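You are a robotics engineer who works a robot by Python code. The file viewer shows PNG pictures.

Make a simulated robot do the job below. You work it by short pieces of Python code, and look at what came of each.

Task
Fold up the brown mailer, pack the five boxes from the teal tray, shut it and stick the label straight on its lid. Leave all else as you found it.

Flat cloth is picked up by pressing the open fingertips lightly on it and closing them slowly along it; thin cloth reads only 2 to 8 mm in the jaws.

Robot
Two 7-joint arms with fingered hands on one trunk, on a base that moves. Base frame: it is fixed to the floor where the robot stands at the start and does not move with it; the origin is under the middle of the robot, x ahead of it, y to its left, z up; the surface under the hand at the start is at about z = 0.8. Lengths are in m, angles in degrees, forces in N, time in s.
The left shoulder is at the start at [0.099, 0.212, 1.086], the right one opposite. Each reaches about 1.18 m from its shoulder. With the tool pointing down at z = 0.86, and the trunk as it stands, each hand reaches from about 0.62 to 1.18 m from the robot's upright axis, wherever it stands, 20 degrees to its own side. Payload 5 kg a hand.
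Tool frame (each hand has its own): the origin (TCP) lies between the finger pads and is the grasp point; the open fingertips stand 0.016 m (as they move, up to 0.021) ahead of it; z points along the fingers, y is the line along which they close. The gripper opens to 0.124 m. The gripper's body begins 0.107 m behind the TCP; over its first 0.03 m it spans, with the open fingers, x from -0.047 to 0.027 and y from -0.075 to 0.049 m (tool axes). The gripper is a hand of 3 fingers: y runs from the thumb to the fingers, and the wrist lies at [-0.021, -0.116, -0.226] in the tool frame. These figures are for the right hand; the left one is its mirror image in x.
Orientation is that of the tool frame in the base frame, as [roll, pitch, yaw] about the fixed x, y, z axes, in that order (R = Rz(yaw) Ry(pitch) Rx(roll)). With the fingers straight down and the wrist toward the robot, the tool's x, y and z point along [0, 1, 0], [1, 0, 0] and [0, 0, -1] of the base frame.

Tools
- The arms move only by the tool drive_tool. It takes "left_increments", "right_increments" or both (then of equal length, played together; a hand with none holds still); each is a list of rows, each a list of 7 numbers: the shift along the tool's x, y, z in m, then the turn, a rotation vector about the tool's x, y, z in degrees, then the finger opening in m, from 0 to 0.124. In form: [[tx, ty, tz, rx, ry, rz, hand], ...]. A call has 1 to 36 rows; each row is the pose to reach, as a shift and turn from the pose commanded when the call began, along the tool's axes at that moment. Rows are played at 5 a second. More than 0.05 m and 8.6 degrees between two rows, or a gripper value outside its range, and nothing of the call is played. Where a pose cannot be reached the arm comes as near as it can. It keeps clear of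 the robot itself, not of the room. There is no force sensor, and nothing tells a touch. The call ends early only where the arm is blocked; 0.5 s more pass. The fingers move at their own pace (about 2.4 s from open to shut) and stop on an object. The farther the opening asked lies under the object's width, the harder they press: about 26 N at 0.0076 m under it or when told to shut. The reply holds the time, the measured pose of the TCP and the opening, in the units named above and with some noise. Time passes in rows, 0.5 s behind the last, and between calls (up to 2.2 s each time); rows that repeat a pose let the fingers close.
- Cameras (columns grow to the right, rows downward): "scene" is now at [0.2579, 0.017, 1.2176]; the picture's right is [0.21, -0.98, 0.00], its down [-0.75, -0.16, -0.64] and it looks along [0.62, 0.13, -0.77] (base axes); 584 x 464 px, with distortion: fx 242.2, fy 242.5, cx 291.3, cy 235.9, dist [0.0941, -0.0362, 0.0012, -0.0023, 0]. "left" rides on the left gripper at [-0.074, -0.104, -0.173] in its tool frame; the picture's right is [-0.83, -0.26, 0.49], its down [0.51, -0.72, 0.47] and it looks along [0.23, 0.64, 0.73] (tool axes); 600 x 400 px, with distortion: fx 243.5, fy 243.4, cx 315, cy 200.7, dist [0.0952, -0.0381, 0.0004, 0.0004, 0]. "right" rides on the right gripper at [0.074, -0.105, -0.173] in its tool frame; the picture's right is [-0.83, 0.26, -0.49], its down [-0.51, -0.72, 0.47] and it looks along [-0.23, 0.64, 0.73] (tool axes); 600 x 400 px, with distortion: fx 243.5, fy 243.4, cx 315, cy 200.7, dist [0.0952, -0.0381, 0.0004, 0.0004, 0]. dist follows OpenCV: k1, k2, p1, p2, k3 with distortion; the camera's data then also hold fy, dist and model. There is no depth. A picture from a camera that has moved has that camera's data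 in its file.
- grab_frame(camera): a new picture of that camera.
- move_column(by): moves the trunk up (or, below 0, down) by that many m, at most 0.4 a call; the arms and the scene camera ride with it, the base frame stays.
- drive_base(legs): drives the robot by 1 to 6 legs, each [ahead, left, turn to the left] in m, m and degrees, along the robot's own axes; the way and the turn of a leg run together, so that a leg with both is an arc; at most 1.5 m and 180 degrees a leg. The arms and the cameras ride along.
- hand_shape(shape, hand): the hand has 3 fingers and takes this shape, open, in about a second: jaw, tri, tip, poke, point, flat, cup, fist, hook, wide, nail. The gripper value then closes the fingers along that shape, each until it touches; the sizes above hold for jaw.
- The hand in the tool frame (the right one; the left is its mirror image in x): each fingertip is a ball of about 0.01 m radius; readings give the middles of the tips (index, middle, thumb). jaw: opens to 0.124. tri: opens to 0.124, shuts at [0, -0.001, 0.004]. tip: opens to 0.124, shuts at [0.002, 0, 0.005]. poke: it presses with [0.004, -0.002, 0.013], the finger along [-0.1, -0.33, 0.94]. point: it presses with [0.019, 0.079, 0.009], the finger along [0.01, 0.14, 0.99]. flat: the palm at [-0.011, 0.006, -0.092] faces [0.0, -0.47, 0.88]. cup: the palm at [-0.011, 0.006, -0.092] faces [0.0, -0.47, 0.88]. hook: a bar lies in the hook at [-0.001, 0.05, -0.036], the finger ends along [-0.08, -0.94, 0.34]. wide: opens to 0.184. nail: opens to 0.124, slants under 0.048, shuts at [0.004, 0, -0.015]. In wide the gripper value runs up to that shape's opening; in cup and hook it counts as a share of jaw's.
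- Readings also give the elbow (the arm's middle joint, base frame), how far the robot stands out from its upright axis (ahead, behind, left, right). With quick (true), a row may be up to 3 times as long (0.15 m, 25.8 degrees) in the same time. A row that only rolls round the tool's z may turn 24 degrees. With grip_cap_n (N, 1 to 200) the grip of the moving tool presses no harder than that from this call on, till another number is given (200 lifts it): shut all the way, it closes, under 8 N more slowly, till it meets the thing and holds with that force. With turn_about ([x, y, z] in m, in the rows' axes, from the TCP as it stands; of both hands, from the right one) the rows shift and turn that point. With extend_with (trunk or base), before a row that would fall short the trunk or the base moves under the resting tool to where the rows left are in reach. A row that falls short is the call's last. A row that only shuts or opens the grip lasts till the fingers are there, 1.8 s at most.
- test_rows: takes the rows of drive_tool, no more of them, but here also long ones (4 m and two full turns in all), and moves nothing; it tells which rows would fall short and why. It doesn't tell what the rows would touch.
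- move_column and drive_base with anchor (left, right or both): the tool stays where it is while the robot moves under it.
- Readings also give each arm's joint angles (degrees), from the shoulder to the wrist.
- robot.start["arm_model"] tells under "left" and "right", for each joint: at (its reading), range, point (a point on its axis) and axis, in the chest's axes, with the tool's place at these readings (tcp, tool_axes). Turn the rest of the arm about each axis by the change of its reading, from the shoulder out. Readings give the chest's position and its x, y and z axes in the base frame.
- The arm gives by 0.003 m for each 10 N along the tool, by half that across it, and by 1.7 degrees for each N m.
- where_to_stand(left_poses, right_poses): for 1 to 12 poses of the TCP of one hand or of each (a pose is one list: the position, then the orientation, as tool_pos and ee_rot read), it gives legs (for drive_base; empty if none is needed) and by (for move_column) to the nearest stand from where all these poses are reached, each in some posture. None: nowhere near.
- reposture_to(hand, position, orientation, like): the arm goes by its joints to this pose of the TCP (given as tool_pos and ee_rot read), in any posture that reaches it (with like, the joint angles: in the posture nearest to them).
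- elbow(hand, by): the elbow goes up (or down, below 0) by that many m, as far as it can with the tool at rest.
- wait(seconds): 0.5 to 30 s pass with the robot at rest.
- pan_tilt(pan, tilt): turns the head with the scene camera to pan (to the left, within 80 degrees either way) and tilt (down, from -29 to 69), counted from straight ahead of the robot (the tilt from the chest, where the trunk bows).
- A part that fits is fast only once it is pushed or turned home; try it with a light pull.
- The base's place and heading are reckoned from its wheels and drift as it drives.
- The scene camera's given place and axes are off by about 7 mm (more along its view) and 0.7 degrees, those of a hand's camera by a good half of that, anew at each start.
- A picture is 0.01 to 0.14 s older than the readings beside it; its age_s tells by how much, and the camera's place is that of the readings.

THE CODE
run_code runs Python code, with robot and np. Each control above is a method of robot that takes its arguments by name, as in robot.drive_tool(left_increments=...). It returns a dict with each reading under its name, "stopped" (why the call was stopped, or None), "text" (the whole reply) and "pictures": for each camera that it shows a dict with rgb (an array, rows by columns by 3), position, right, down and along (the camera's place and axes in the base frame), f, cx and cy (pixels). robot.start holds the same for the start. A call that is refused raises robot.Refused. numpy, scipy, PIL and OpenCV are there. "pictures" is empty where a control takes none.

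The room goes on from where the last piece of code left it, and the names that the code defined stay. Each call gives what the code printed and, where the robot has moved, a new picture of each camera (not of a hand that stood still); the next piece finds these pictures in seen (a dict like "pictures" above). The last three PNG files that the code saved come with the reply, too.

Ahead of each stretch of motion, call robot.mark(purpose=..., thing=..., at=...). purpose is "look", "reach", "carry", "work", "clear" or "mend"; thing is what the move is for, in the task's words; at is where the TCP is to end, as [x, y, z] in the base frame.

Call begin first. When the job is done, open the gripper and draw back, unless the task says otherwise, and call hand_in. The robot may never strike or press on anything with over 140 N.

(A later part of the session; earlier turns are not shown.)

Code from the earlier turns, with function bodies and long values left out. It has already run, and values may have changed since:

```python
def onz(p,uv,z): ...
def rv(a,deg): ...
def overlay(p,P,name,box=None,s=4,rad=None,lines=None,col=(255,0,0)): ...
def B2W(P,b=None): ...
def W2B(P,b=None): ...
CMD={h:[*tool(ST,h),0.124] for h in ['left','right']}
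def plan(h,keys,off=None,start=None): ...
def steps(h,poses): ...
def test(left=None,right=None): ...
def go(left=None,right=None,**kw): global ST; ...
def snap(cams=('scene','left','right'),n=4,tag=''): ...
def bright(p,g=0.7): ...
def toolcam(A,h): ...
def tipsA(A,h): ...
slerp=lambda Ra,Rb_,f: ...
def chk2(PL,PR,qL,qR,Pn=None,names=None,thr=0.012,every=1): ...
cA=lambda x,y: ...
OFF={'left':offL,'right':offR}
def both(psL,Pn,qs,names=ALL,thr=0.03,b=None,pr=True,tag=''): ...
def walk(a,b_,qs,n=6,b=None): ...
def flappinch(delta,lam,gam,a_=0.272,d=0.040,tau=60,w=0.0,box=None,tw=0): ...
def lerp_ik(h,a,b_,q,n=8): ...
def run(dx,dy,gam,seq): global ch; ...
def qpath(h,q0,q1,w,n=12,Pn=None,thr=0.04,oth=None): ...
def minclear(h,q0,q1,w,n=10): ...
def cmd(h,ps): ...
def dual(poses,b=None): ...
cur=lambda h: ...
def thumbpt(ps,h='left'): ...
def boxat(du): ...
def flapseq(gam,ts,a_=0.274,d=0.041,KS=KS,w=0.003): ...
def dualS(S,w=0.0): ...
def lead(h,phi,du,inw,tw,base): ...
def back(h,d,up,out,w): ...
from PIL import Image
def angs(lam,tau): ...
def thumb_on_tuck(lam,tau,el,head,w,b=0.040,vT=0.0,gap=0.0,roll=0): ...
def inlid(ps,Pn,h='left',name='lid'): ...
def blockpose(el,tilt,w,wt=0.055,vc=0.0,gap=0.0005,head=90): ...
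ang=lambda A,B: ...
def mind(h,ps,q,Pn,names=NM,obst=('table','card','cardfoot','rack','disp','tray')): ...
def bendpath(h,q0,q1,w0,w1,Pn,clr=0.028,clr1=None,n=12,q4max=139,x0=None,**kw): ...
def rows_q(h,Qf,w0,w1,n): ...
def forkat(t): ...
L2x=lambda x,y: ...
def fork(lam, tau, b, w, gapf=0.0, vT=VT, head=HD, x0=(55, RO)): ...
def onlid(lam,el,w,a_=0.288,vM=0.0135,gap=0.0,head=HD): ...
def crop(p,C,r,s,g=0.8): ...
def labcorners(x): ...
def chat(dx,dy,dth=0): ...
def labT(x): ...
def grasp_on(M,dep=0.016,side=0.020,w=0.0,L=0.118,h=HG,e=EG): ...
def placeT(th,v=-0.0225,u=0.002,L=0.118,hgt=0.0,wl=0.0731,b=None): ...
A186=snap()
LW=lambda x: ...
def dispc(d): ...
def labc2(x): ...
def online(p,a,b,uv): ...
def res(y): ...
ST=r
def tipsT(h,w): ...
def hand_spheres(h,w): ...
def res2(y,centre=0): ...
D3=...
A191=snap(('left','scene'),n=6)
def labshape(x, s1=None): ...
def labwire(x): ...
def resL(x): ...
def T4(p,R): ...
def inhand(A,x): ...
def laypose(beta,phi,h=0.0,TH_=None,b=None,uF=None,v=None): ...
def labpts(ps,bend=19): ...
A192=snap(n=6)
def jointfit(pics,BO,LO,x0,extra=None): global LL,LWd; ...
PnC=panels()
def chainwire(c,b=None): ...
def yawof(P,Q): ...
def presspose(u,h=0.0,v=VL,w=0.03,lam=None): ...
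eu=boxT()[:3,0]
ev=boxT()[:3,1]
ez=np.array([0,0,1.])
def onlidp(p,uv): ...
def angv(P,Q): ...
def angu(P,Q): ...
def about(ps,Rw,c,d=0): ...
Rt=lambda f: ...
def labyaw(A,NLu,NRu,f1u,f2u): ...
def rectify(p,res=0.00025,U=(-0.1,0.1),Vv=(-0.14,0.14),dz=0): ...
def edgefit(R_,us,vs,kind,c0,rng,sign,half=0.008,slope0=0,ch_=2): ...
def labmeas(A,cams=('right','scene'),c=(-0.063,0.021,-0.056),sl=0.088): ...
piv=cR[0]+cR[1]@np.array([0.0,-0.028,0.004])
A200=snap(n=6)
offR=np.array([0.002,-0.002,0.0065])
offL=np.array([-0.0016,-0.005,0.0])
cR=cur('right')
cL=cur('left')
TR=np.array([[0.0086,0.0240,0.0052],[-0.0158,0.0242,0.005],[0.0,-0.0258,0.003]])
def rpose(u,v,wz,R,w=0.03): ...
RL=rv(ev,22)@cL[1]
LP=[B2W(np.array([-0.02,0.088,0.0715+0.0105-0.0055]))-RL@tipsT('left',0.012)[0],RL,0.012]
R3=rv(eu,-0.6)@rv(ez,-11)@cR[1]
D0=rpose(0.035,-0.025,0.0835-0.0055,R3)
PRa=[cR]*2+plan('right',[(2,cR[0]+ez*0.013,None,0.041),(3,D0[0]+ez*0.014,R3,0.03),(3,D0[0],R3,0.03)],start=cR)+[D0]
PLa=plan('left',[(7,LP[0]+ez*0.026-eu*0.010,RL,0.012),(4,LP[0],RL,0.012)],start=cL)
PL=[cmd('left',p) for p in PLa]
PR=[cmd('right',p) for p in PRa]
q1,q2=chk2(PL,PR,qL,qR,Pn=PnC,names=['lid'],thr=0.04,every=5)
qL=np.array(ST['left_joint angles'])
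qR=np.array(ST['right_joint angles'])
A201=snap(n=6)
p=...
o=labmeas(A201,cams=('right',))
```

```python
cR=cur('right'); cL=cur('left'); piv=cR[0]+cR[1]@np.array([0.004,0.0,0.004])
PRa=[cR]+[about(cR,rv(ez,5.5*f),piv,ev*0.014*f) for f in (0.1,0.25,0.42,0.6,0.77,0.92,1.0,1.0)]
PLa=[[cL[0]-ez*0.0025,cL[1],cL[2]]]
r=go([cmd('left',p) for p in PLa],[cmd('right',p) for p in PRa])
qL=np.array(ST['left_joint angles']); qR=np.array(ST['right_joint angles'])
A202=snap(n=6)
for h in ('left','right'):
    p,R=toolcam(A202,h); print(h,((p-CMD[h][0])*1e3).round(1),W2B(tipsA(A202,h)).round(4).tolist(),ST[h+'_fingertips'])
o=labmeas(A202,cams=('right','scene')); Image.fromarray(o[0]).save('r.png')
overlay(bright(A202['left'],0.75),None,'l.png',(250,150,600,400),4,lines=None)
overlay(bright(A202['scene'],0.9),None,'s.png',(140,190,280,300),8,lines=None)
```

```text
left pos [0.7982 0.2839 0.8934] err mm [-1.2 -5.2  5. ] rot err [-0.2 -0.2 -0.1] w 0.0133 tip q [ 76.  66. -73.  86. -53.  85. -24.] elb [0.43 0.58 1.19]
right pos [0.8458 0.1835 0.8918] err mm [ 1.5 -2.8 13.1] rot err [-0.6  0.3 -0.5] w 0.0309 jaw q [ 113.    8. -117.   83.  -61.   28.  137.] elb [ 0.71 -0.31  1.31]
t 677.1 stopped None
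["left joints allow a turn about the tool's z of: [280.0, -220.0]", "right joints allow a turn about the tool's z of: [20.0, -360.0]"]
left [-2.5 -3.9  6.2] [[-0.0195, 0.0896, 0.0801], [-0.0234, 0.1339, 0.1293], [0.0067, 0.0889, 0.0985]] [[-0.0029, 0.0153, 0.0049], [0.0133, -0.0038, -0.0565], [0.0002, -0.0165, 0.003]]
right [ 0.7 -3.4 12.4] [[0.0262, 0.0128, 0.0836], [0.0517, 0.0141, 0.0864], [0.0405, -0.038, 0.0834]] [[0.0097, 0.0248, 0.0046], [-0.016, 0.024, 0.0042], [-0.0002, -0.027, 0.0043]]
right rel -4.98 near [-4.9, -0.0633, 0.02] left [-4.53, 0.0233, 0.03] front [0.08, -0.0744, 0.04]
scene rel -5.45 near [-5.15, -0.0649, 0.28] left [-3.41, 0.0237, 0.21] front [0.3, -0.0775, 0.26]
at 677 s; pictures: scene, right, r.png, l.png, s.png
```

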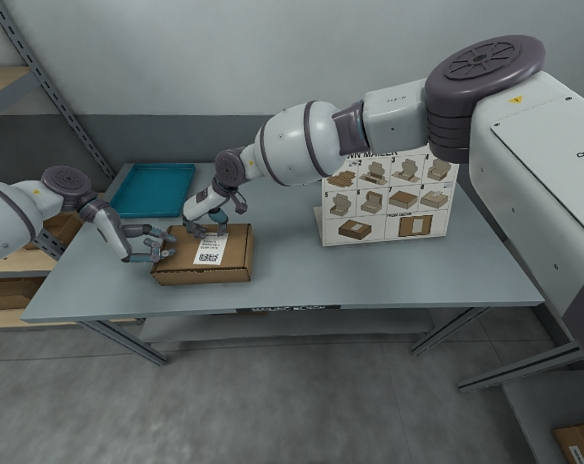

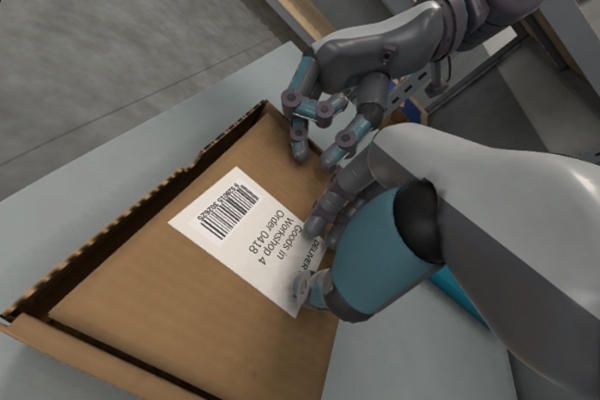

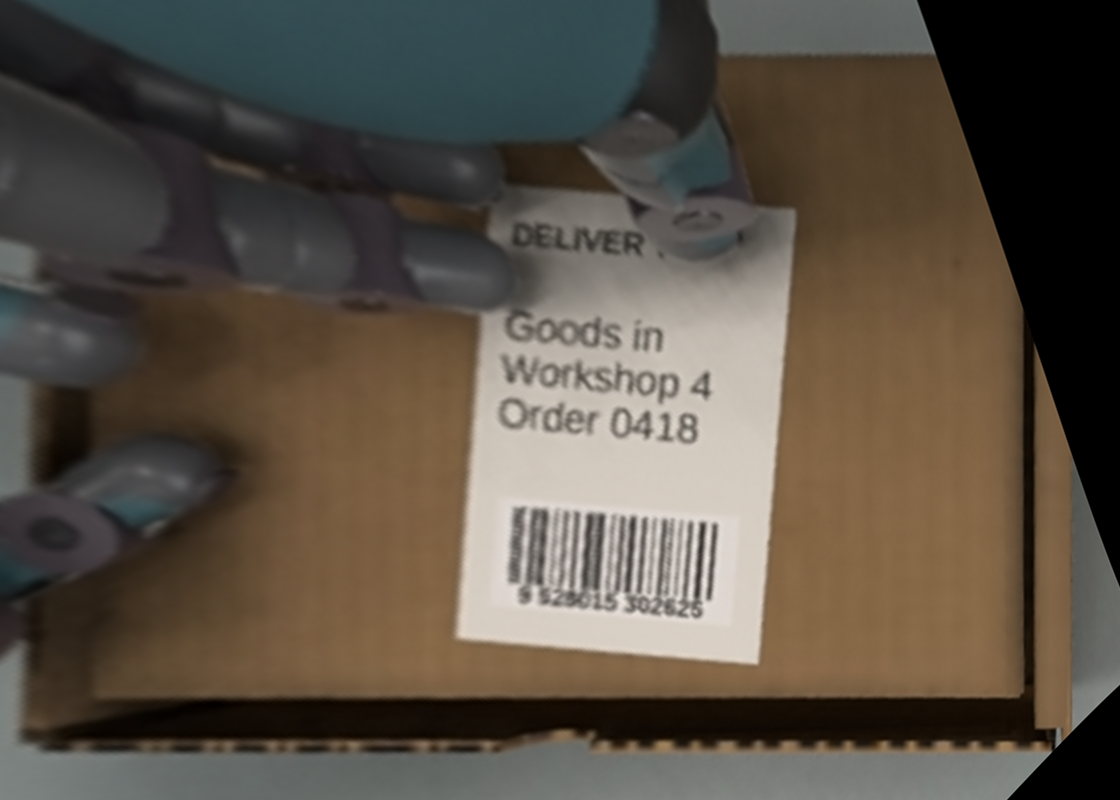

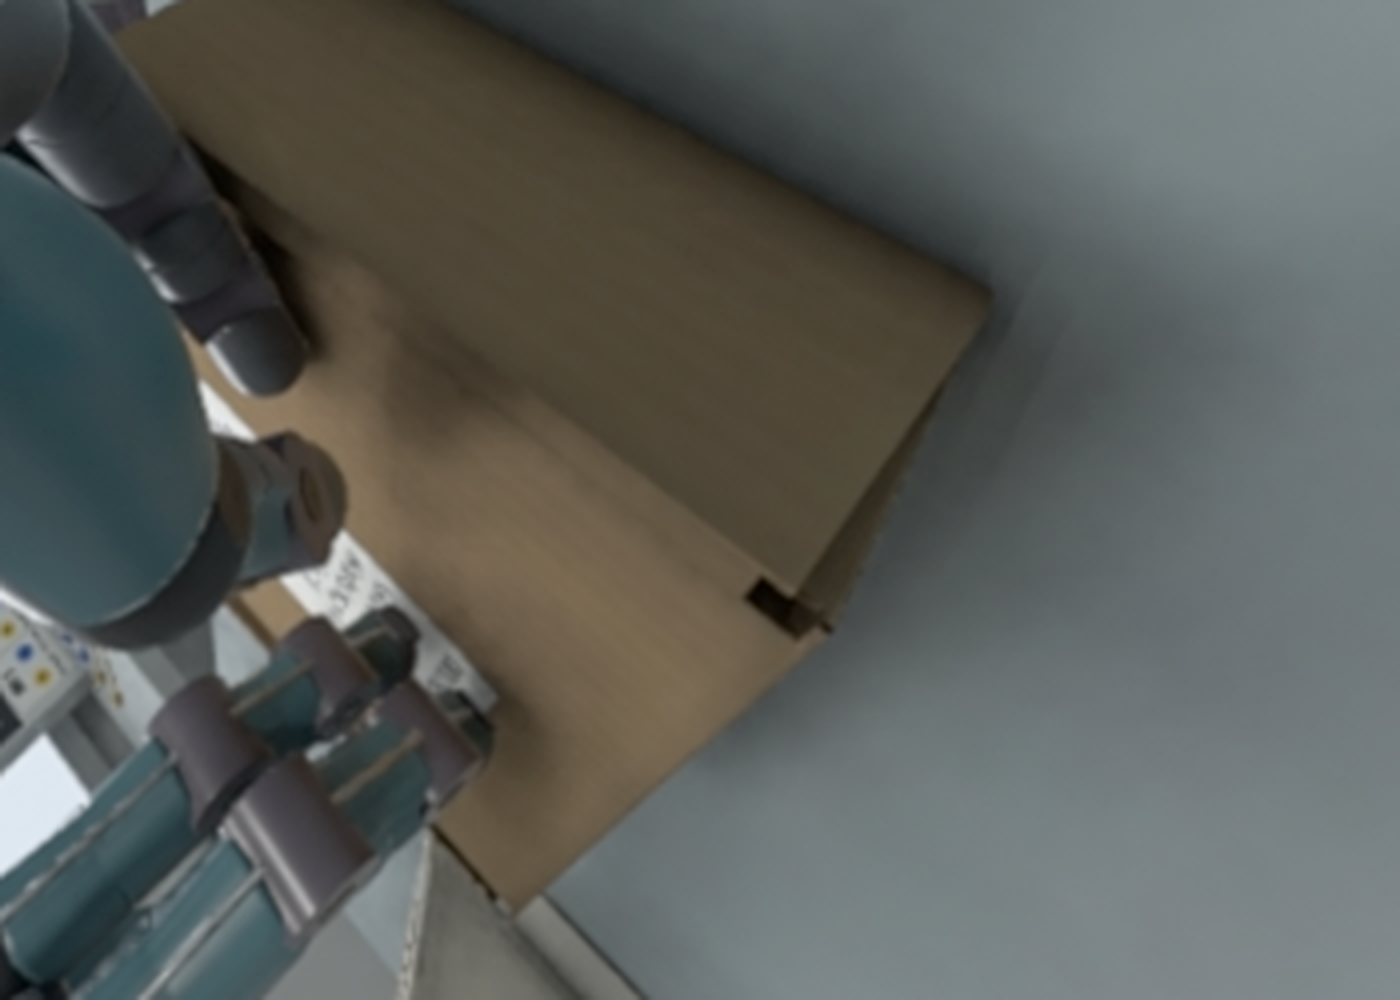

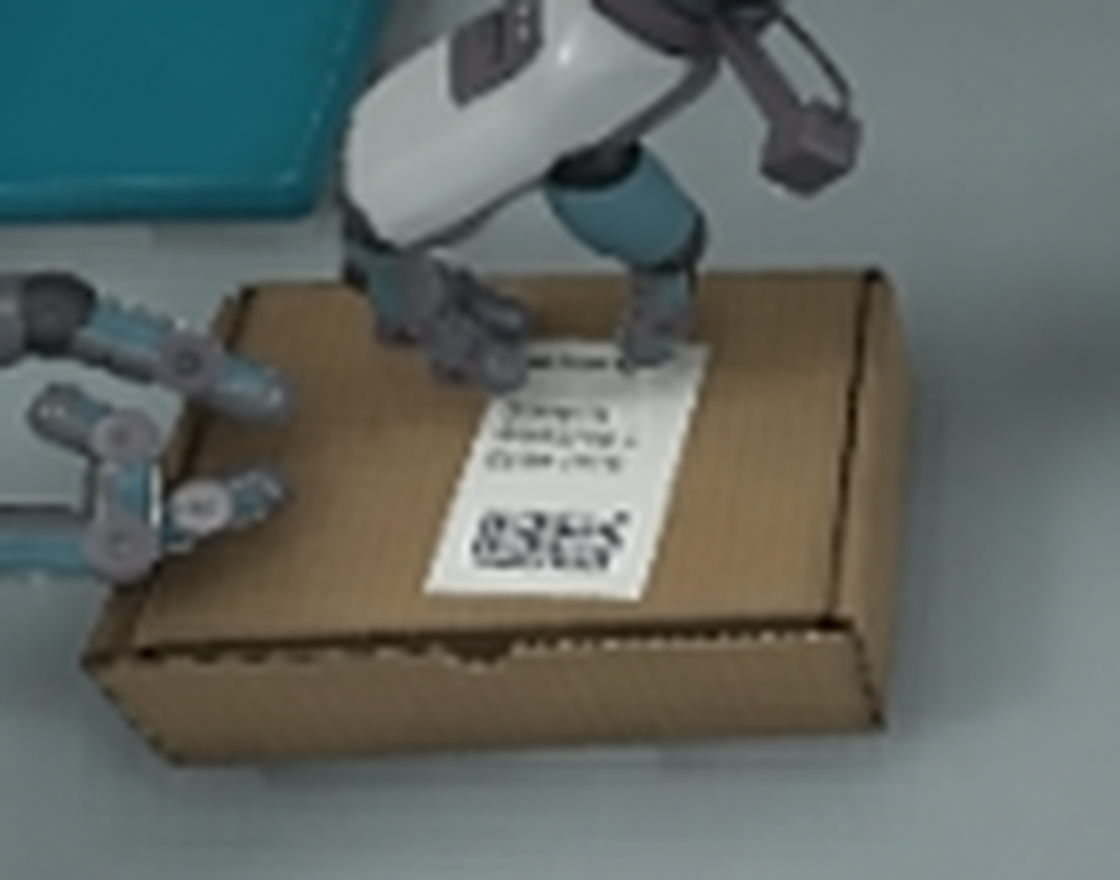

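```python
cR=cur('right'); t0_=W2B(TR@cR[1].T+cR[0]); print(t0_.round(4))
R4=rv(ev,2.0)@rv(ez,-13)@cR[1]; R4m=slerp(cR[1],R4,0.4)
Dm=rpose(0.008,-0.021,0.0785,R4m); D1=rpose(-0.053,-0.0125,0.0748,R4); print(W2B(TR@R4.T+D1[0]).round(4))
PRa=plan('right',[(4,Dm[0],R4m,0.03),(9,D1[0],R4,0.03)],start=cR)+[D1]
PR=[cmd('right',p) for p in PRa]; print(steps('right',PR))
q1,q2=chk2(None,PR,qL,qR,Pn=PnC,names=['lid','F'],thr=0.04,every=2)
test(None,PR)
```

```text
[[ 0.0285  0.0134  0.0775]
 [ 0.0527  0.0158  0.0801]
 [ 0.0417 -0.0354  0.0785]]
[[-0.0539  0.0128  0.0743]
 [-0.0298  0.0097  0.0761]
 [-0.0521 -0.0378  0.0753]]
(np.float64(0.007681803160717157), np.float64(1.4358075476964733))
0 L [ 76  66 -73  86 -54  84 -23] 0.0 {'in-lid': -7, 'in-F': 21, 'mi-lid': 14, 'mi-F': 20, 'th-lid': 9} R [ 113    9 -119   85  -62   25  139] 0.0 {'in-lid': -4, 'mi-lid': -2, 'th-lid': -5}
2 L [ 76  66 -73  86 -54  84 -23] 0.0 {'in-lid': -7, 'in-F': 21, 'mi-lid': 14, 'mi-F': 20, 'th-lid': 9} R [ 116    9 -123   88  -63   20  145] 0.0 {'in-lid': -4, 'mi-lid': -2, 'th-lid': -5}
4 L [ 76  66 -73  86 -54  84 -23] 0.0 {'in-lid': -7, 'in-F': 21, 'mi-lid': 14, 'mi-F': 20, 'th-lid': 9} R [ 119    7 -127   91  -64   16  152] 0.0 {'in-lid': -4, 'mi-lid': -2, 'th-lid': -4}
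6 L [ 76  66 -73  86 -54  84 -23] 0.0 {'in-lid': -7, 'in-F': 21, 'mi-lid': 14, 'mi-F': 20, 'th-lid': 9} R [ 123    5 -132   94  -64   11  158] 0.0 {'in-lid': -4, 'mi-lid': -2, 'th-lid': -5}
8 L [ 76  66 -73  86 -54  84 -23] 0.0 {'in-lid': -7, 'in-F': 21, 'mi-lid': 14, 'mi-F': 20, 'th-lid': 9} R [ 126    1 -137   96  -63    5  163] 0.0 {'in-lid': -4, 'mi-lid': -3, 'th-lid': -5}
10 L [ 76  66 -73  86 -54  84 -23] 0.0 {'in-lid': -7, 'in-F': 21, 'mi-lid': 14, 'mi-F': 20, 'th-lid': 9} R [ 130   -3 -141   98  -60   -1  166] 0.0 {'in-lid': -5, 'in-F': 35, 'mi-lid': -4, 'th-lid': -6, 'th-F': 36}
12 L [ 76  66 -73  86 -54  84 -23] 0.0 {'in-lid': -7, 'in-F': 21, 'mi-lid': 14, 'mi-F': 20, 'th-lid': 9} R [ 132   -6 -144  100  -50   -5  161] 0.0 {'in-lid': -6, 'in-F': 22, 'mi-lid': -5, 'th-lid': -7, 'th-F': 22}
13 L [ 76  66 -73  86 -54  84 -23] 0.0 {'in-lid': -7, 'in-F': 21, 'mi-lid': 14, 'mi-F': 20, 'th-lid': 9} R [ 132   -6 -144  100  -50   -5  161] 0.0 {'in-lid': -6, 'in-F': 22, 'mi-lid': -5, 'th-lid': -7, 'th-F': 22}
right 14 rows, max step [0.008 1.436]
every row is in reach
right fingertips at the last pose, as now bent (base frame): [[0.753, 0.208, 0.876], [0.778, 0.204, 0.879], [0.756, 0.156, 0.876]]
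at 677 s; pictures: scene
```

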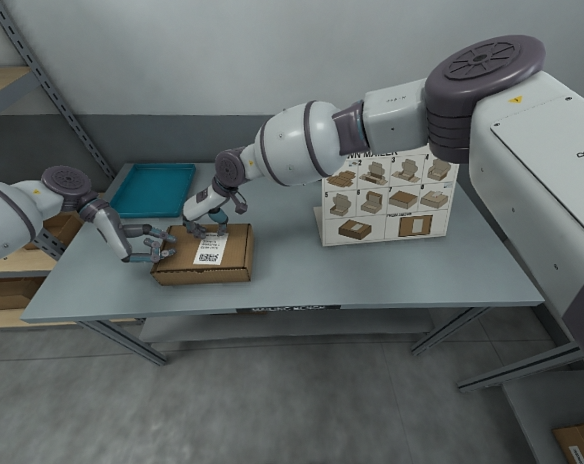

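```python
R4=rv(ev,4.0)@rv(ez,3)@cR[1]; R4m=slerp(cR[1],R4,0.4)
Dm=rpose(0.010,-0.021,0.0790,R4m); D1=rpose(-0.047,-0.013,0.0757,R4); print(W2B(TR@R4.T+D1[0]).round(4))
PRa=plan('right',[(4,Dm[0],R4m,0.03),(9,D1[0],R4,0.03)],start=cR)+[D1]
PR=[cmd('right',p) for p in PRa]; print(steps('right',PR))
q1,q2=chk2(None,PR,qL,qR,Pn=PnC,names=['lid','F'],thr=0.06,every=3)
```

```text
[[-0.0549  0.011   0.0757]
 [-0.0308  0.0147  0.0767]
 [-0.0391 -0.037   0.0757]]
(np.float64(0.007181819926641466), np.float64(0.5456076770690412))
0 L [ 76  66 -73  86 -54  84 -23] 0.0 {'in-lid': -7, 'in-F': 21, 'mi-lid': 14, 'mi-F': 20, 'th-lid': 9, 'th*in': 44, 'th*mi': 43} R [ 111    9 -117   84  -61   27  136] 0.0 {'in-lid': -4, 'mi-lid': -2, 'th-lid': -5}
3 L [ 76  66 -73  86 -54  84 -23] 0.0 {'in-lid': -7, 'in-F': 21, 'mi-lid': 14, 'mi-F': 20, 'th-lid': 9, 'in*in': 59, 'th*in': 50, 'th*mi': 41} R [ 112   10 -117   87  -61   27  136] 0.0 {'in-lid': -3, 'mi-lid': -2, 'th-lid': -4}
6 L [ 76  66 -73  86 -54  84 -23] 0.0 {'in-lid': -7, 'in-F': 21, 'mi-lid': 14, 'mi-F': 20, 'th-lid': 9, 'in*in': 56, 'in*mi': 52, 'th*in': 54, 'th*mi': 39} R [ 112   11 -118   89  -61   27  137] 0.0 {'in-lid': -3, 'in-F': 60, 'mi-lid': -2, 'th-lid': -4}
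9 L [ 76  66 -73  86 -54  84 -23] 0.0 {'in-lid': -7, 'in-F': 21, 'mi-lid': 14, 'mi-F': 20, 'th-lid': 9, 'in*in': 56, 'in*mi': 46, 'mi*mi': 56, 'th*mi': 41} R [ 113   10 -119   91  -61   26  139] 0.0 {'in-lid': -3, 'in-F': 41, 'mi-lid': -3, 'th-lid': -5, 'th-F': 54}
12 L [ 76  66 -73  86 -54  84 -23] 0.0 {'in-lid': -7, 'in-F': 21, 'mi-lid': 14, 'mi-F': 20, 'th-lid': 9, 'in*in': 58, 'in*mi': 41, 'mi*mi': 48, 'th*mi': 46} R [ 114   10 -120   93  -62   24  141] 0.0 {'in-lid': -5, 'in-F': 21, 'mi-lid': -5, 'mi-F': 45, 'th-lid': -7, 'th-F': 36}
13 L [ 76  66 -73  86 -54  84 -23] 0.0 {'in-lid': -7, 'in-F': 21, 'mi-lid': 14, 'mi-F': 20, 'th-lid': 9, 'in*in': 58, 'in*mi': 41, 'mi*mi': 48, 'th*mi': 46} R [ 114   10 -120   93  -62   24  141] 0.0 {'in-lid': -5, 'in-F': 21, 'mi-lid': -5, 'mi-F': 45, 'th-lid': -7, 'th-F': 36}
at 677 s; pictures: none, as the robot has not moved
```

```python
robot.mark(purpose='work',thing='label',at=[float(v) for v in D1[0]])
r=go(None,PR)
qL=np.array(ST['left_joint angles']); qR=np.array(ST['right_joint angles'])
A203=snap(n=6)
for h in ('left','right'):
    p,R=toolcam(A203,h); print(h,((p-CMD[h][0])*1e3).round(1),W2B(tipsA(A203,h)).round(4).tolist(),ST[h+'_fingertips'])
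overlay(bright(A203['right'],0.75),None,'r.png',(100,60,450,400),3,lines=None)
overlay(bright(A203['left'],0.75),None,'l.png',(250,120,600,400),3,lines=None)
overlay(bright(A203['scene'],0.9),None,'s.png',(140,190,280,300),8,lines=None)
```

```text
left pos [0.7974 0.2861 0.894 ] err mm [-2.  -3.   5.6] rot err [-0.4 -0.3 -0.1] w 0.0137 tip q [ 76.  66. -73.  86. -53.  85. -24.] elb [0.43 0.58 1.19]
right pos [0.7674 0.1809 0.8887] err mm [ 4.9 -1.9 12.5] rot err [-0.4 -0.2 -0.1] w 0.0308 jaw q [ 115.    9. -120.   93.  -61.   24.  141.] elb [ 0.71 -0.32  1.32]
t 680.6 stopped None
["right joints allow a turn about the tool's z of: [20.0, -360.0]"]
left [-2.3 -5.5  6.7] [[-0.0213, 0.0872, 0.081], [-0.0231, 0.1323, 0.1297], [0.0069, 0.0873, 0.0991]] [[-0.0014, 0.0169, 0.0049], [0.0133, -0.0038, -0.0565], [0.0002, -0.0165, 0.003]]
right [ 3.3 -1.9 13.4] [[-0.0547, 0.0117, 0.083], [-0.0292, 0.0146, 0.0842], [-0.0411, -0.037, 0.0814]] [[0.0097, 0.0248, 0.0046], [-0.016, 0.024, 0.0042], [0.0032, -0.0254, 0.0043]]
at 681 s; pictures: scene, right, r.png, l.png, s.png
```

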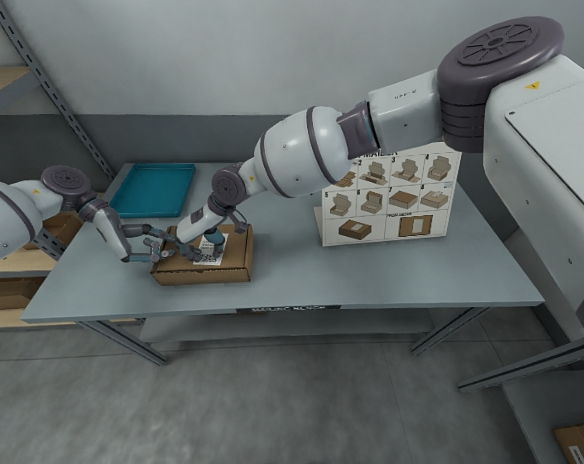

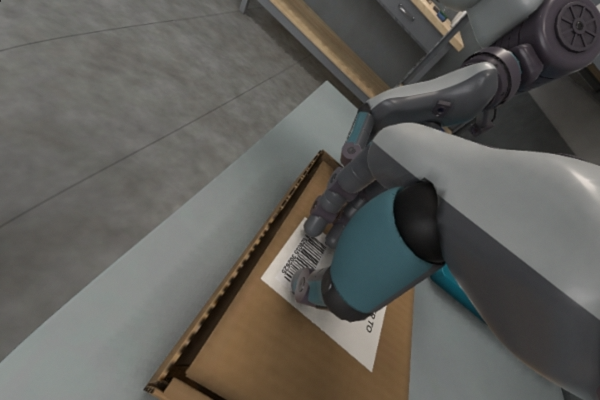

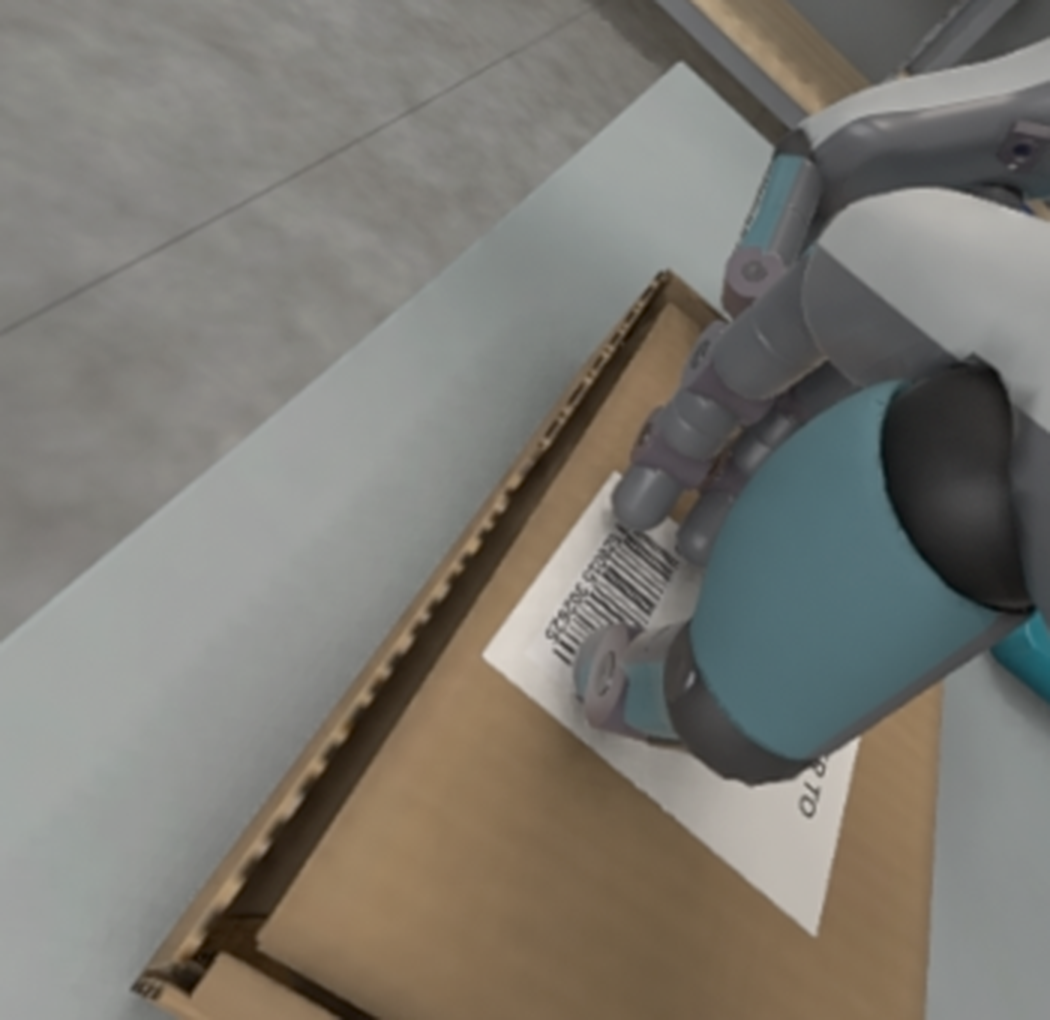

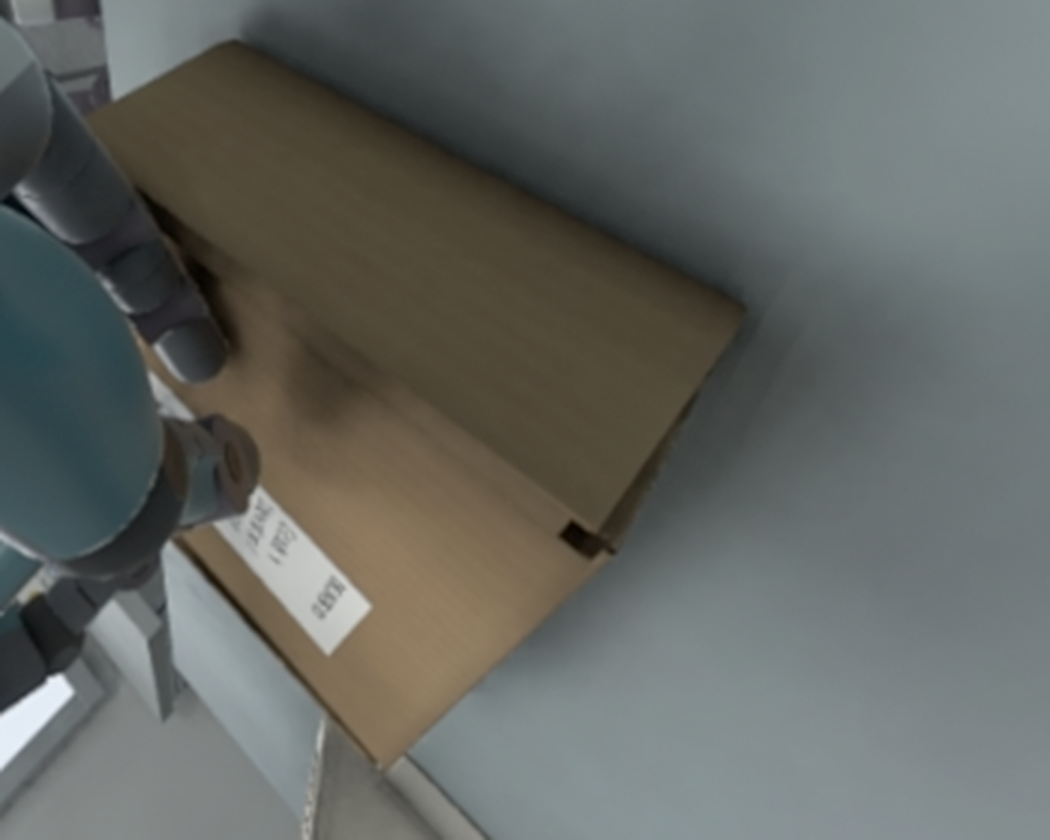

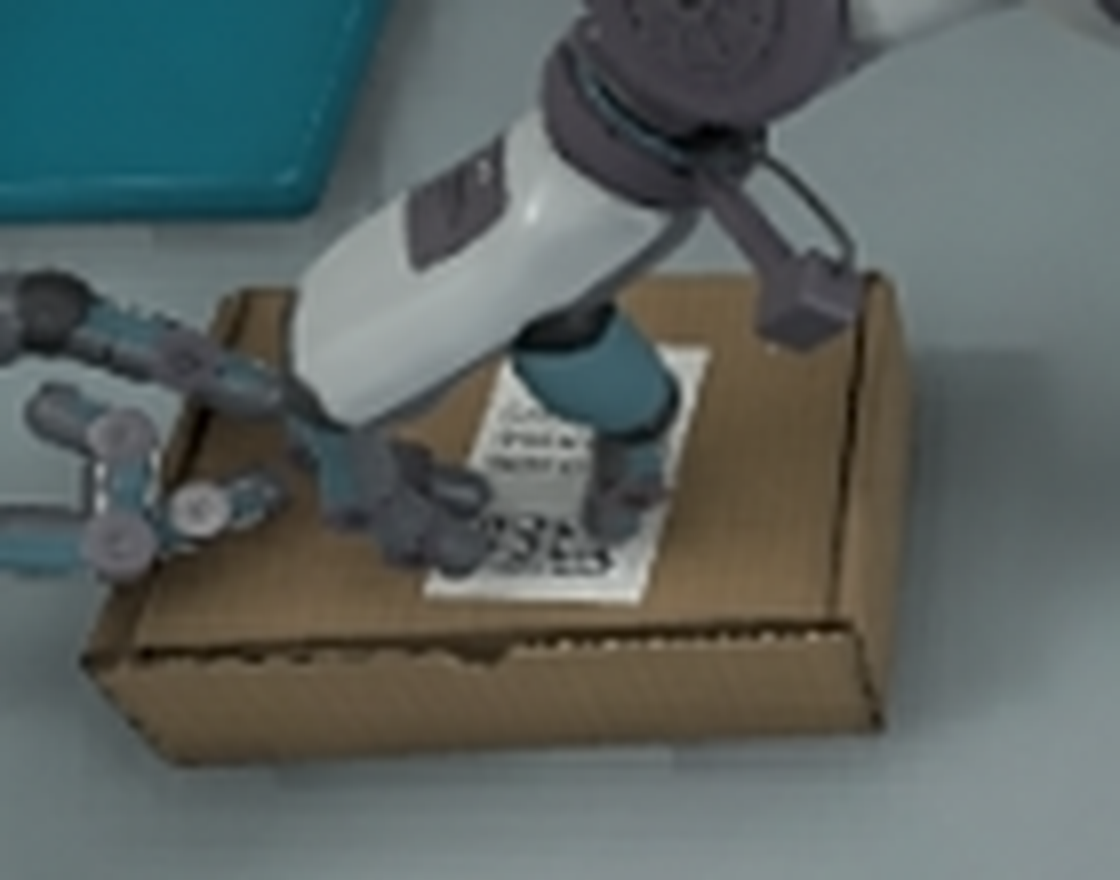

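```python
cL=cur('left'); cR=cur('right')
LE=[np.array([0.70,0.36,1.0]),rv(ev,-12)@cL[1],0.124]; RE=[np.array([0.75,-0.03,1.0]),rv(ez,-4)@cR[1],0.124]
PLa=plan('left',[(3,cL[0]+ez*0.028,None,0.012),(4,cL[0]+ez*0.07+np.array([-0.03,0.025,0]),slerp(cL[1],LE[1],0.4),0.05),(8,LE[0],LE[1],0.124)],start=cL)
PRa=plan('right',[(3,cR[0]+ez*0.030,None,0.03),(4,cR[0]+ez*0.075+np.array([-0.004,-0.055,0]),slerp(cR[1],RE[1],0.4),0.06),(8,RE[0],RE[1],0.124)],start=cR)
PL=[cmd('left',p) for p in PLa]; PR=[cmd('right',p) for p in PRa]; print(steps('left',PL),steps('right',PR))
q1,q2=chk2(PL,PR,qL,qR,Pn=PnC,names=['lid','F','sL','sR'],thr=0.05,every=2)
test(PL,PR)
```

```text
(np.float64(0.016810105679994695), np.float64(1.5847487987124755)) (np.float64(0.02292818370298985), np.float64(0.5282280091104128))
0 L [ 77  66 -73  87 -53  84 -23] 0.0 {'in-lid': 2, 'in-F': 24, 'in-sL': 4, 'mi-lid': 23, 'mi-F': 27, 'mi-sL': 20, 'th-lid': 18, 'th-sL': 31, 'in*mi': 42, 'mi*mi': 49, 'th*mi': 46} R [ 114   10 -120   93  -61   24  141] 0.0 {'in-lid': 5, 'in-F': 24, 'mi-lid': 5, 'mi-F': 46, 'th-lid': 3, 'th-F': 37}
2 L [ 78  67 -73  88 -53  85 -21] 0.0 {'in-lid': 21, 'in-F': 36, 'in-sL': 22, 'mi-lid': 42, 'mi-F': 44, 'mi-sL': 39, 'th-lid': 37, 'th-sL': 47, 'in*mi': 42, 'mi*mi': 49, 'th*mi': 46} R [ 116   10 -119   94  -61   25  141] 0.0 {'in-lid': 25, 'in-F': 36, 'mi-lid': 25, 'th-lid': 23, 'th-F': 46}
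4 L [ 78  70 -72  91 -53  85 -21] 0.0 {'in-lid': 40, 'in-F': 48, 'in-sL': 40} R [ 119   13 -119   97  -60   25  143] 0.0 {'in-lid': 49, 'mi-lid': 50, 'th-lid': 47}
6 L [ 78  74 -71  95 -52  83 -23] 0.0 {} R [ 121   17 -120  102  -60   25  143] 0.0 {}
8 L [ 77  78 -71  98 -52  82 -25] 0.0 {} R [ 123   21 -120  105  -60   26  143] 0.0 {}
10 L [ 77  81 -70 101 -51  81 -27] 0.0 {} R [ 124   26 -120  108  -60   27  142] 0.0 {}
12 L [ 77  85 -70 103 -50  80 -29] 0.0 {} R [ 125   31 -120  111  -60   29  140] 0.0 {}
14 L [ 76  88 -71 105 -49  79 -32] 0.0 {} R [ 126   37 -121  113  -59   31  137] 0.0 {}
left 15 rows, max step [0.017 1.585]
right 15 rows, max step [0.023 0.528]
every row is in reach
left fingertips at the last pose, as now bent (base frame): [[0.691, 0.359, 0.985], [0.678, 0.403, 1.033], [0.715, 0.359, 1.009]]
right fingertips at the last pose, as now bent (base frame): [[0.739, -0.005, 0.993], [0.764, -0.003, 0.995], [0.75, -0.055, 0.991]]
at 681 s; pictures: scene
```

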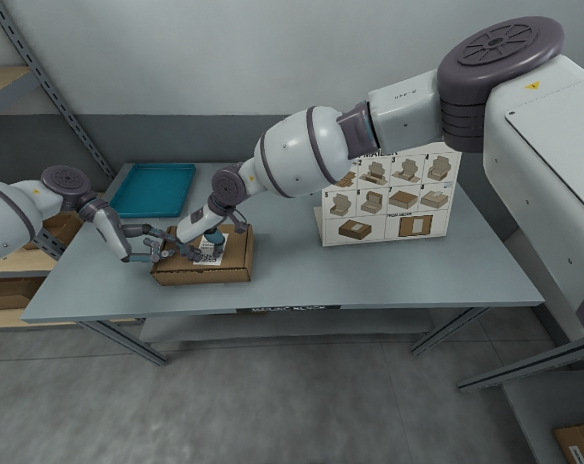

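```python
robot.mark(purpose='clear',thing='brown mailer',at=[float(v) for v in RE[0]])
r=go(PL,PR)
qL=np.array(ST['left_joint angles']); qR=np.array(ST['right_joint angles'])
A204=snap(n=8)
o=labmeas(A204,cams=('right','left','scene'))
overlay(bright(A204['scene'],0.9),None,'s.png',(60,110,500,340),3,lines=None)
overlay(bright(A204['right'],0.75),None,'r.png',(130,0,420,260),4,lines=None)
overlay(bright(A204['left'],0.75),None,'l.png',(300,100,600,400),4,lines=None)
```

```text
left pos [0.7006 0.3637 0.9992] err mm [-1.  -1.3 -0.8] rot err [ 0.1 -0.2  0. ] w 0.1127 tip q [ 76.  88. -70. 105. -49.  79. -32.] elb [0.28 0.63 1.29]
right pos [ 0.7501 -0.0278  0.9987] err mm [2.1 0.2 5.2] rot err [ 0.6  0.3 -0.2] w 0.1169 jaw q [ 125.   37. -120.  114.  -60.   31.  137.] elb [ 0.62 -0.53  1.39]
t 684.9 stopped None
["left joints allow a turn about the tool's z of: [100.0, -290.0]", "right joints allow a turn about the tool's z of: [20.0, -330.0]"]
code503:14: RuntimeWarning: invalid value encountered in scalar divide
  pts.append((t,(ss*w_).sum()/w_.sum()))
Traceback (most recent call last):
  File "code513", line 5, in <module>
    o=labmeas(A204,cams=('right','left','scene'))
  File "code504", line 17, in labmeas
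    print(nm,'rel',round(n_[0]-f_[0],2),'near',[float(v) for v in n_],'left',[float(v) for v in edgefit(R_,us,vs,'v',c[1],(-0.054,0.005),-1,slope0=-sl)],'front',[float(v) for v in f_])
                                                                                                ~~~~~~~^^^^^^^^^^^^^^^^^^^^^^^^^^^^^^^^^^^^^^^^^^^^^^^^
  File "code503", line 15, in edgefit
    pts=np.array(pts); s=least_squares(lambda x:(pts[:,1]-x[0]-x[1]*(pts[:,0]-np.mean(rng)))*1e3,[c0,0],loss='soft_l1',f_scale=0.2,x_scale=[1e-3,1e-2])
                         ~~~~~~~~~~~~~^^^^^^^^^^^^^^^^^^^^^^^^^^^^^^^^^^^^^^^^^^^^^^^^^^^^^^^^^^^^^^^^^^^^^^^^^^^^^^^^^^^^^^^^^^^^^^^^^^^^^^^^^^^^^^^^^
ValueError: Residuals are not finite in the initial point.
at 687 s; pictures: scene, right, left
```

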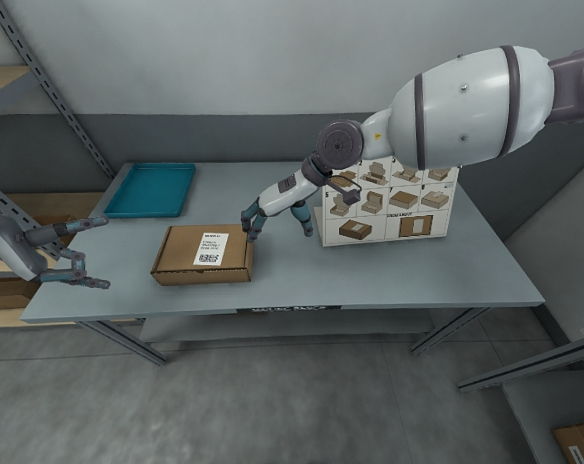

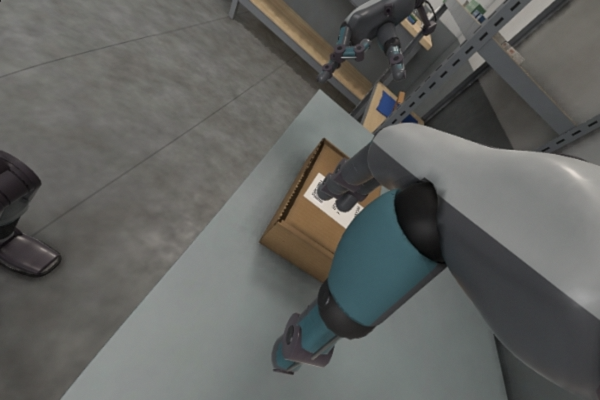

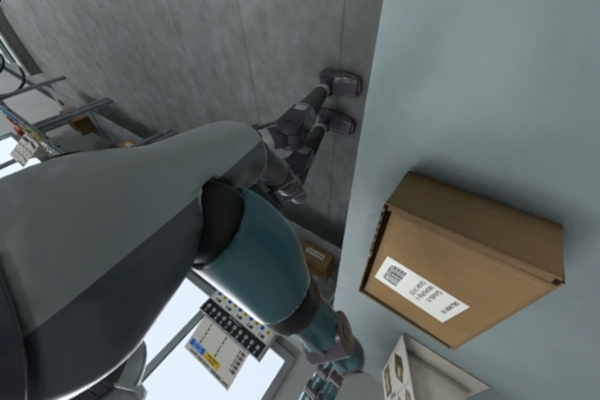

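```python
o=labmeas(A204,cams=('left','scene'),c=(-0.065,0.0235,-0.054))
overlay(bright(A204['scene'],0.9),None,'s.png',(80,130,480,310),3,lines=None)
overlay(bright(A204['left'],0.75),None,'l.png',(340,150,600,380),5,lines=None)
Pd=dispc(D3); Wd=[np.array([Pd(0,0,1),Pd(1,0,1),Pd(1,1,1),Pd(0,1,1),Pd(0,0,1),Pd(0,0,0),Pd(1,0,0),Pd(1,0,1)])]
a1=overlay(bright(A191['left'],0.6),None,None,(300,110,500,280),3,lines=Wd); a2=overlay(bright(A192['left'],0.6),None,None,(400,230,600,400),3,lines=Wd)
d=np.abs(A204['scene']['rgb'].astype(float)-A186['scene']['rgb'].astype(float)).mean(-1)
Image.fromarray(np.hstack([a1,a2])).save('r.png')
print('card corner now/before',onz(A204['scene'],(323,246),0.8).round(3),onz(A186['scene'],(323,246),0.8).round(3),'diff at tray, card',d[163:218,110:195].mean().round(1),d[215:246,325:448].mean().round(1))
```

```text
left rel -5.12 near [-5.19, -0.068, 0.03] left [-6.16, 0.0217, 0.1] front [-0.07, -0.079, 0.05]
scene rel -4.33 near [-4.2, -0.0667, 0.16] left [-3.72, 0.0236, 0.22] front [0.13, -0.0786, 0.14]
card corner now/before [ 0.856 -0.168  0.8  ] [ 0.856 -0.169  0.8  ] diff at tray, card 55.4 11.9
at 687 s; pictures: s.png, l.png, r.png
```

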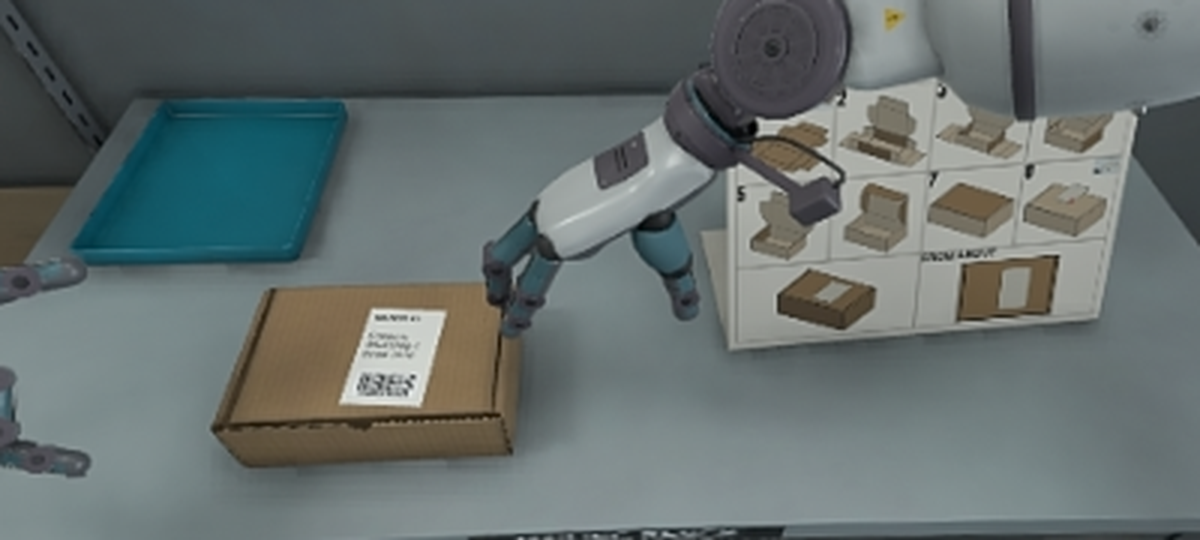

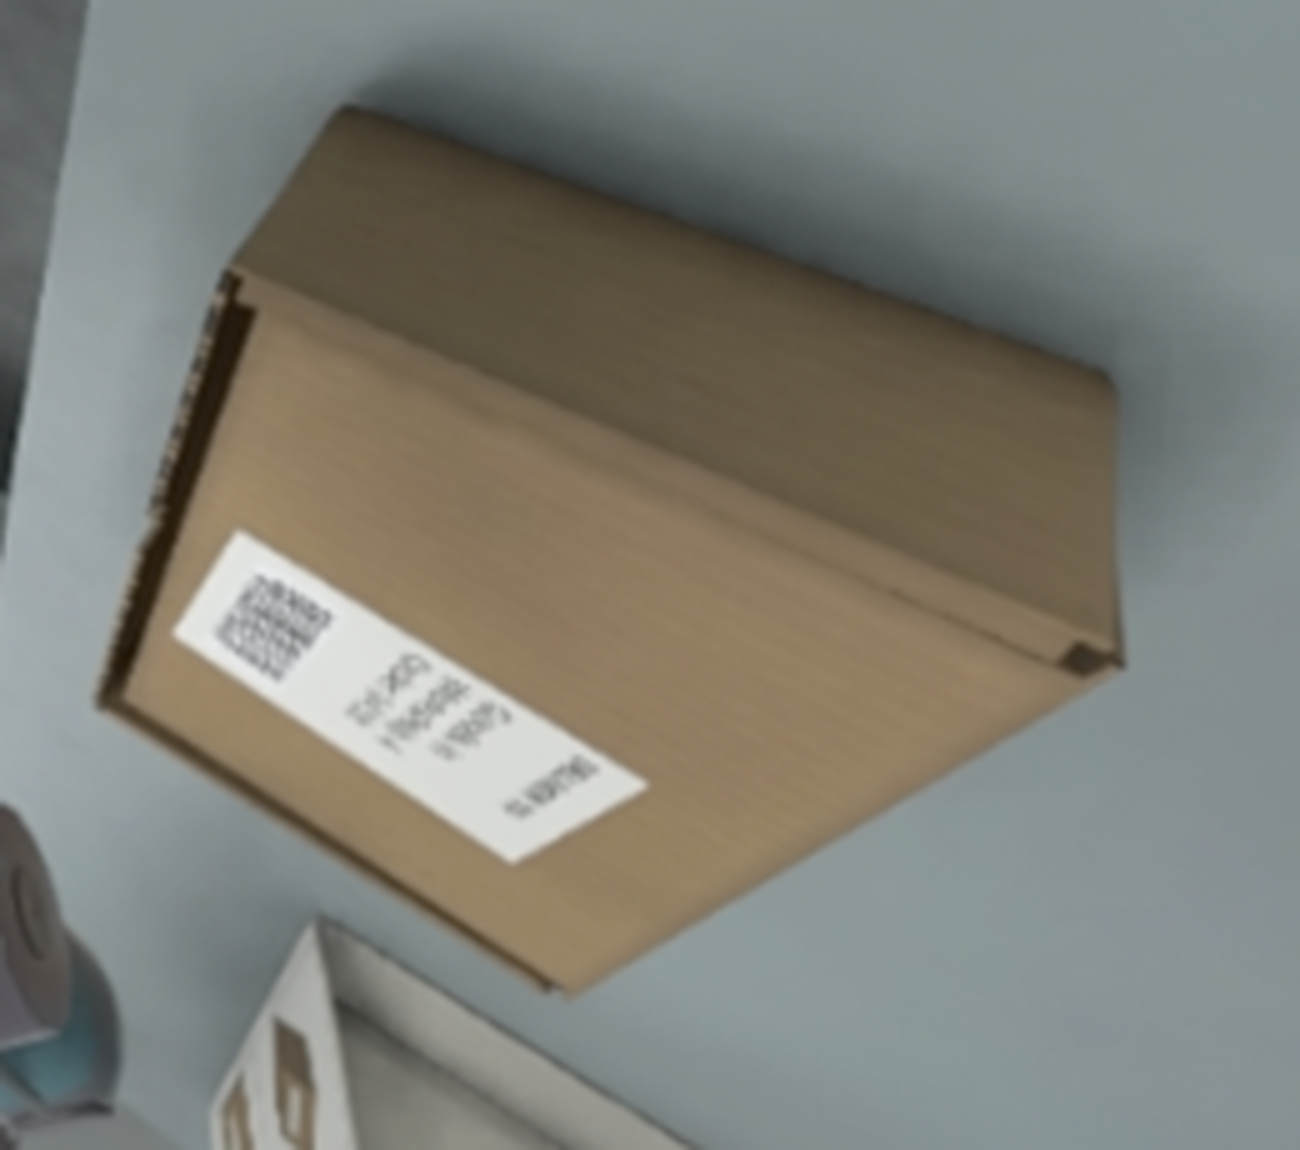

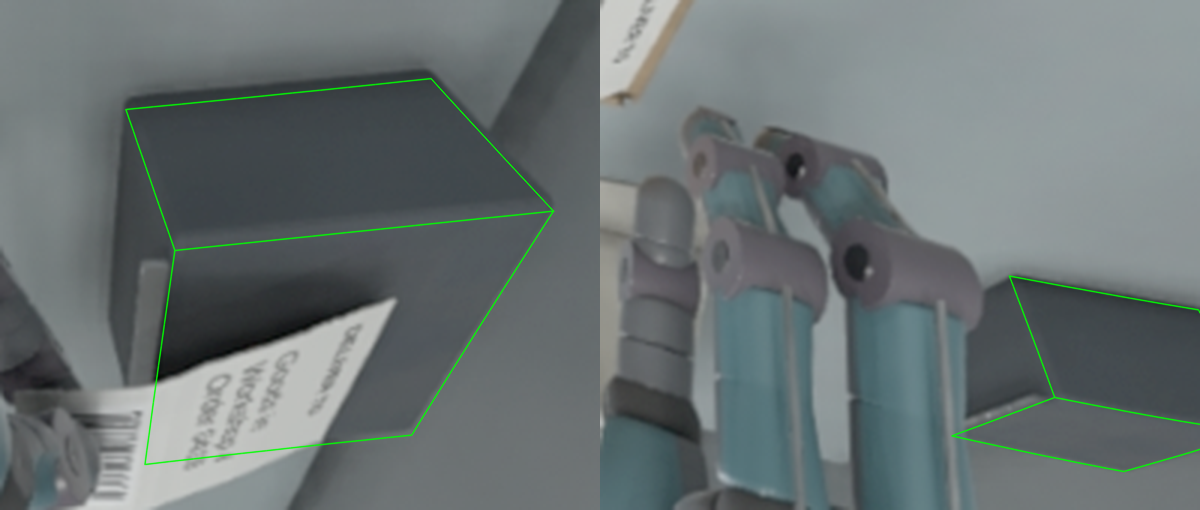

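Request:
hand_in()

```text
Handed in.
```

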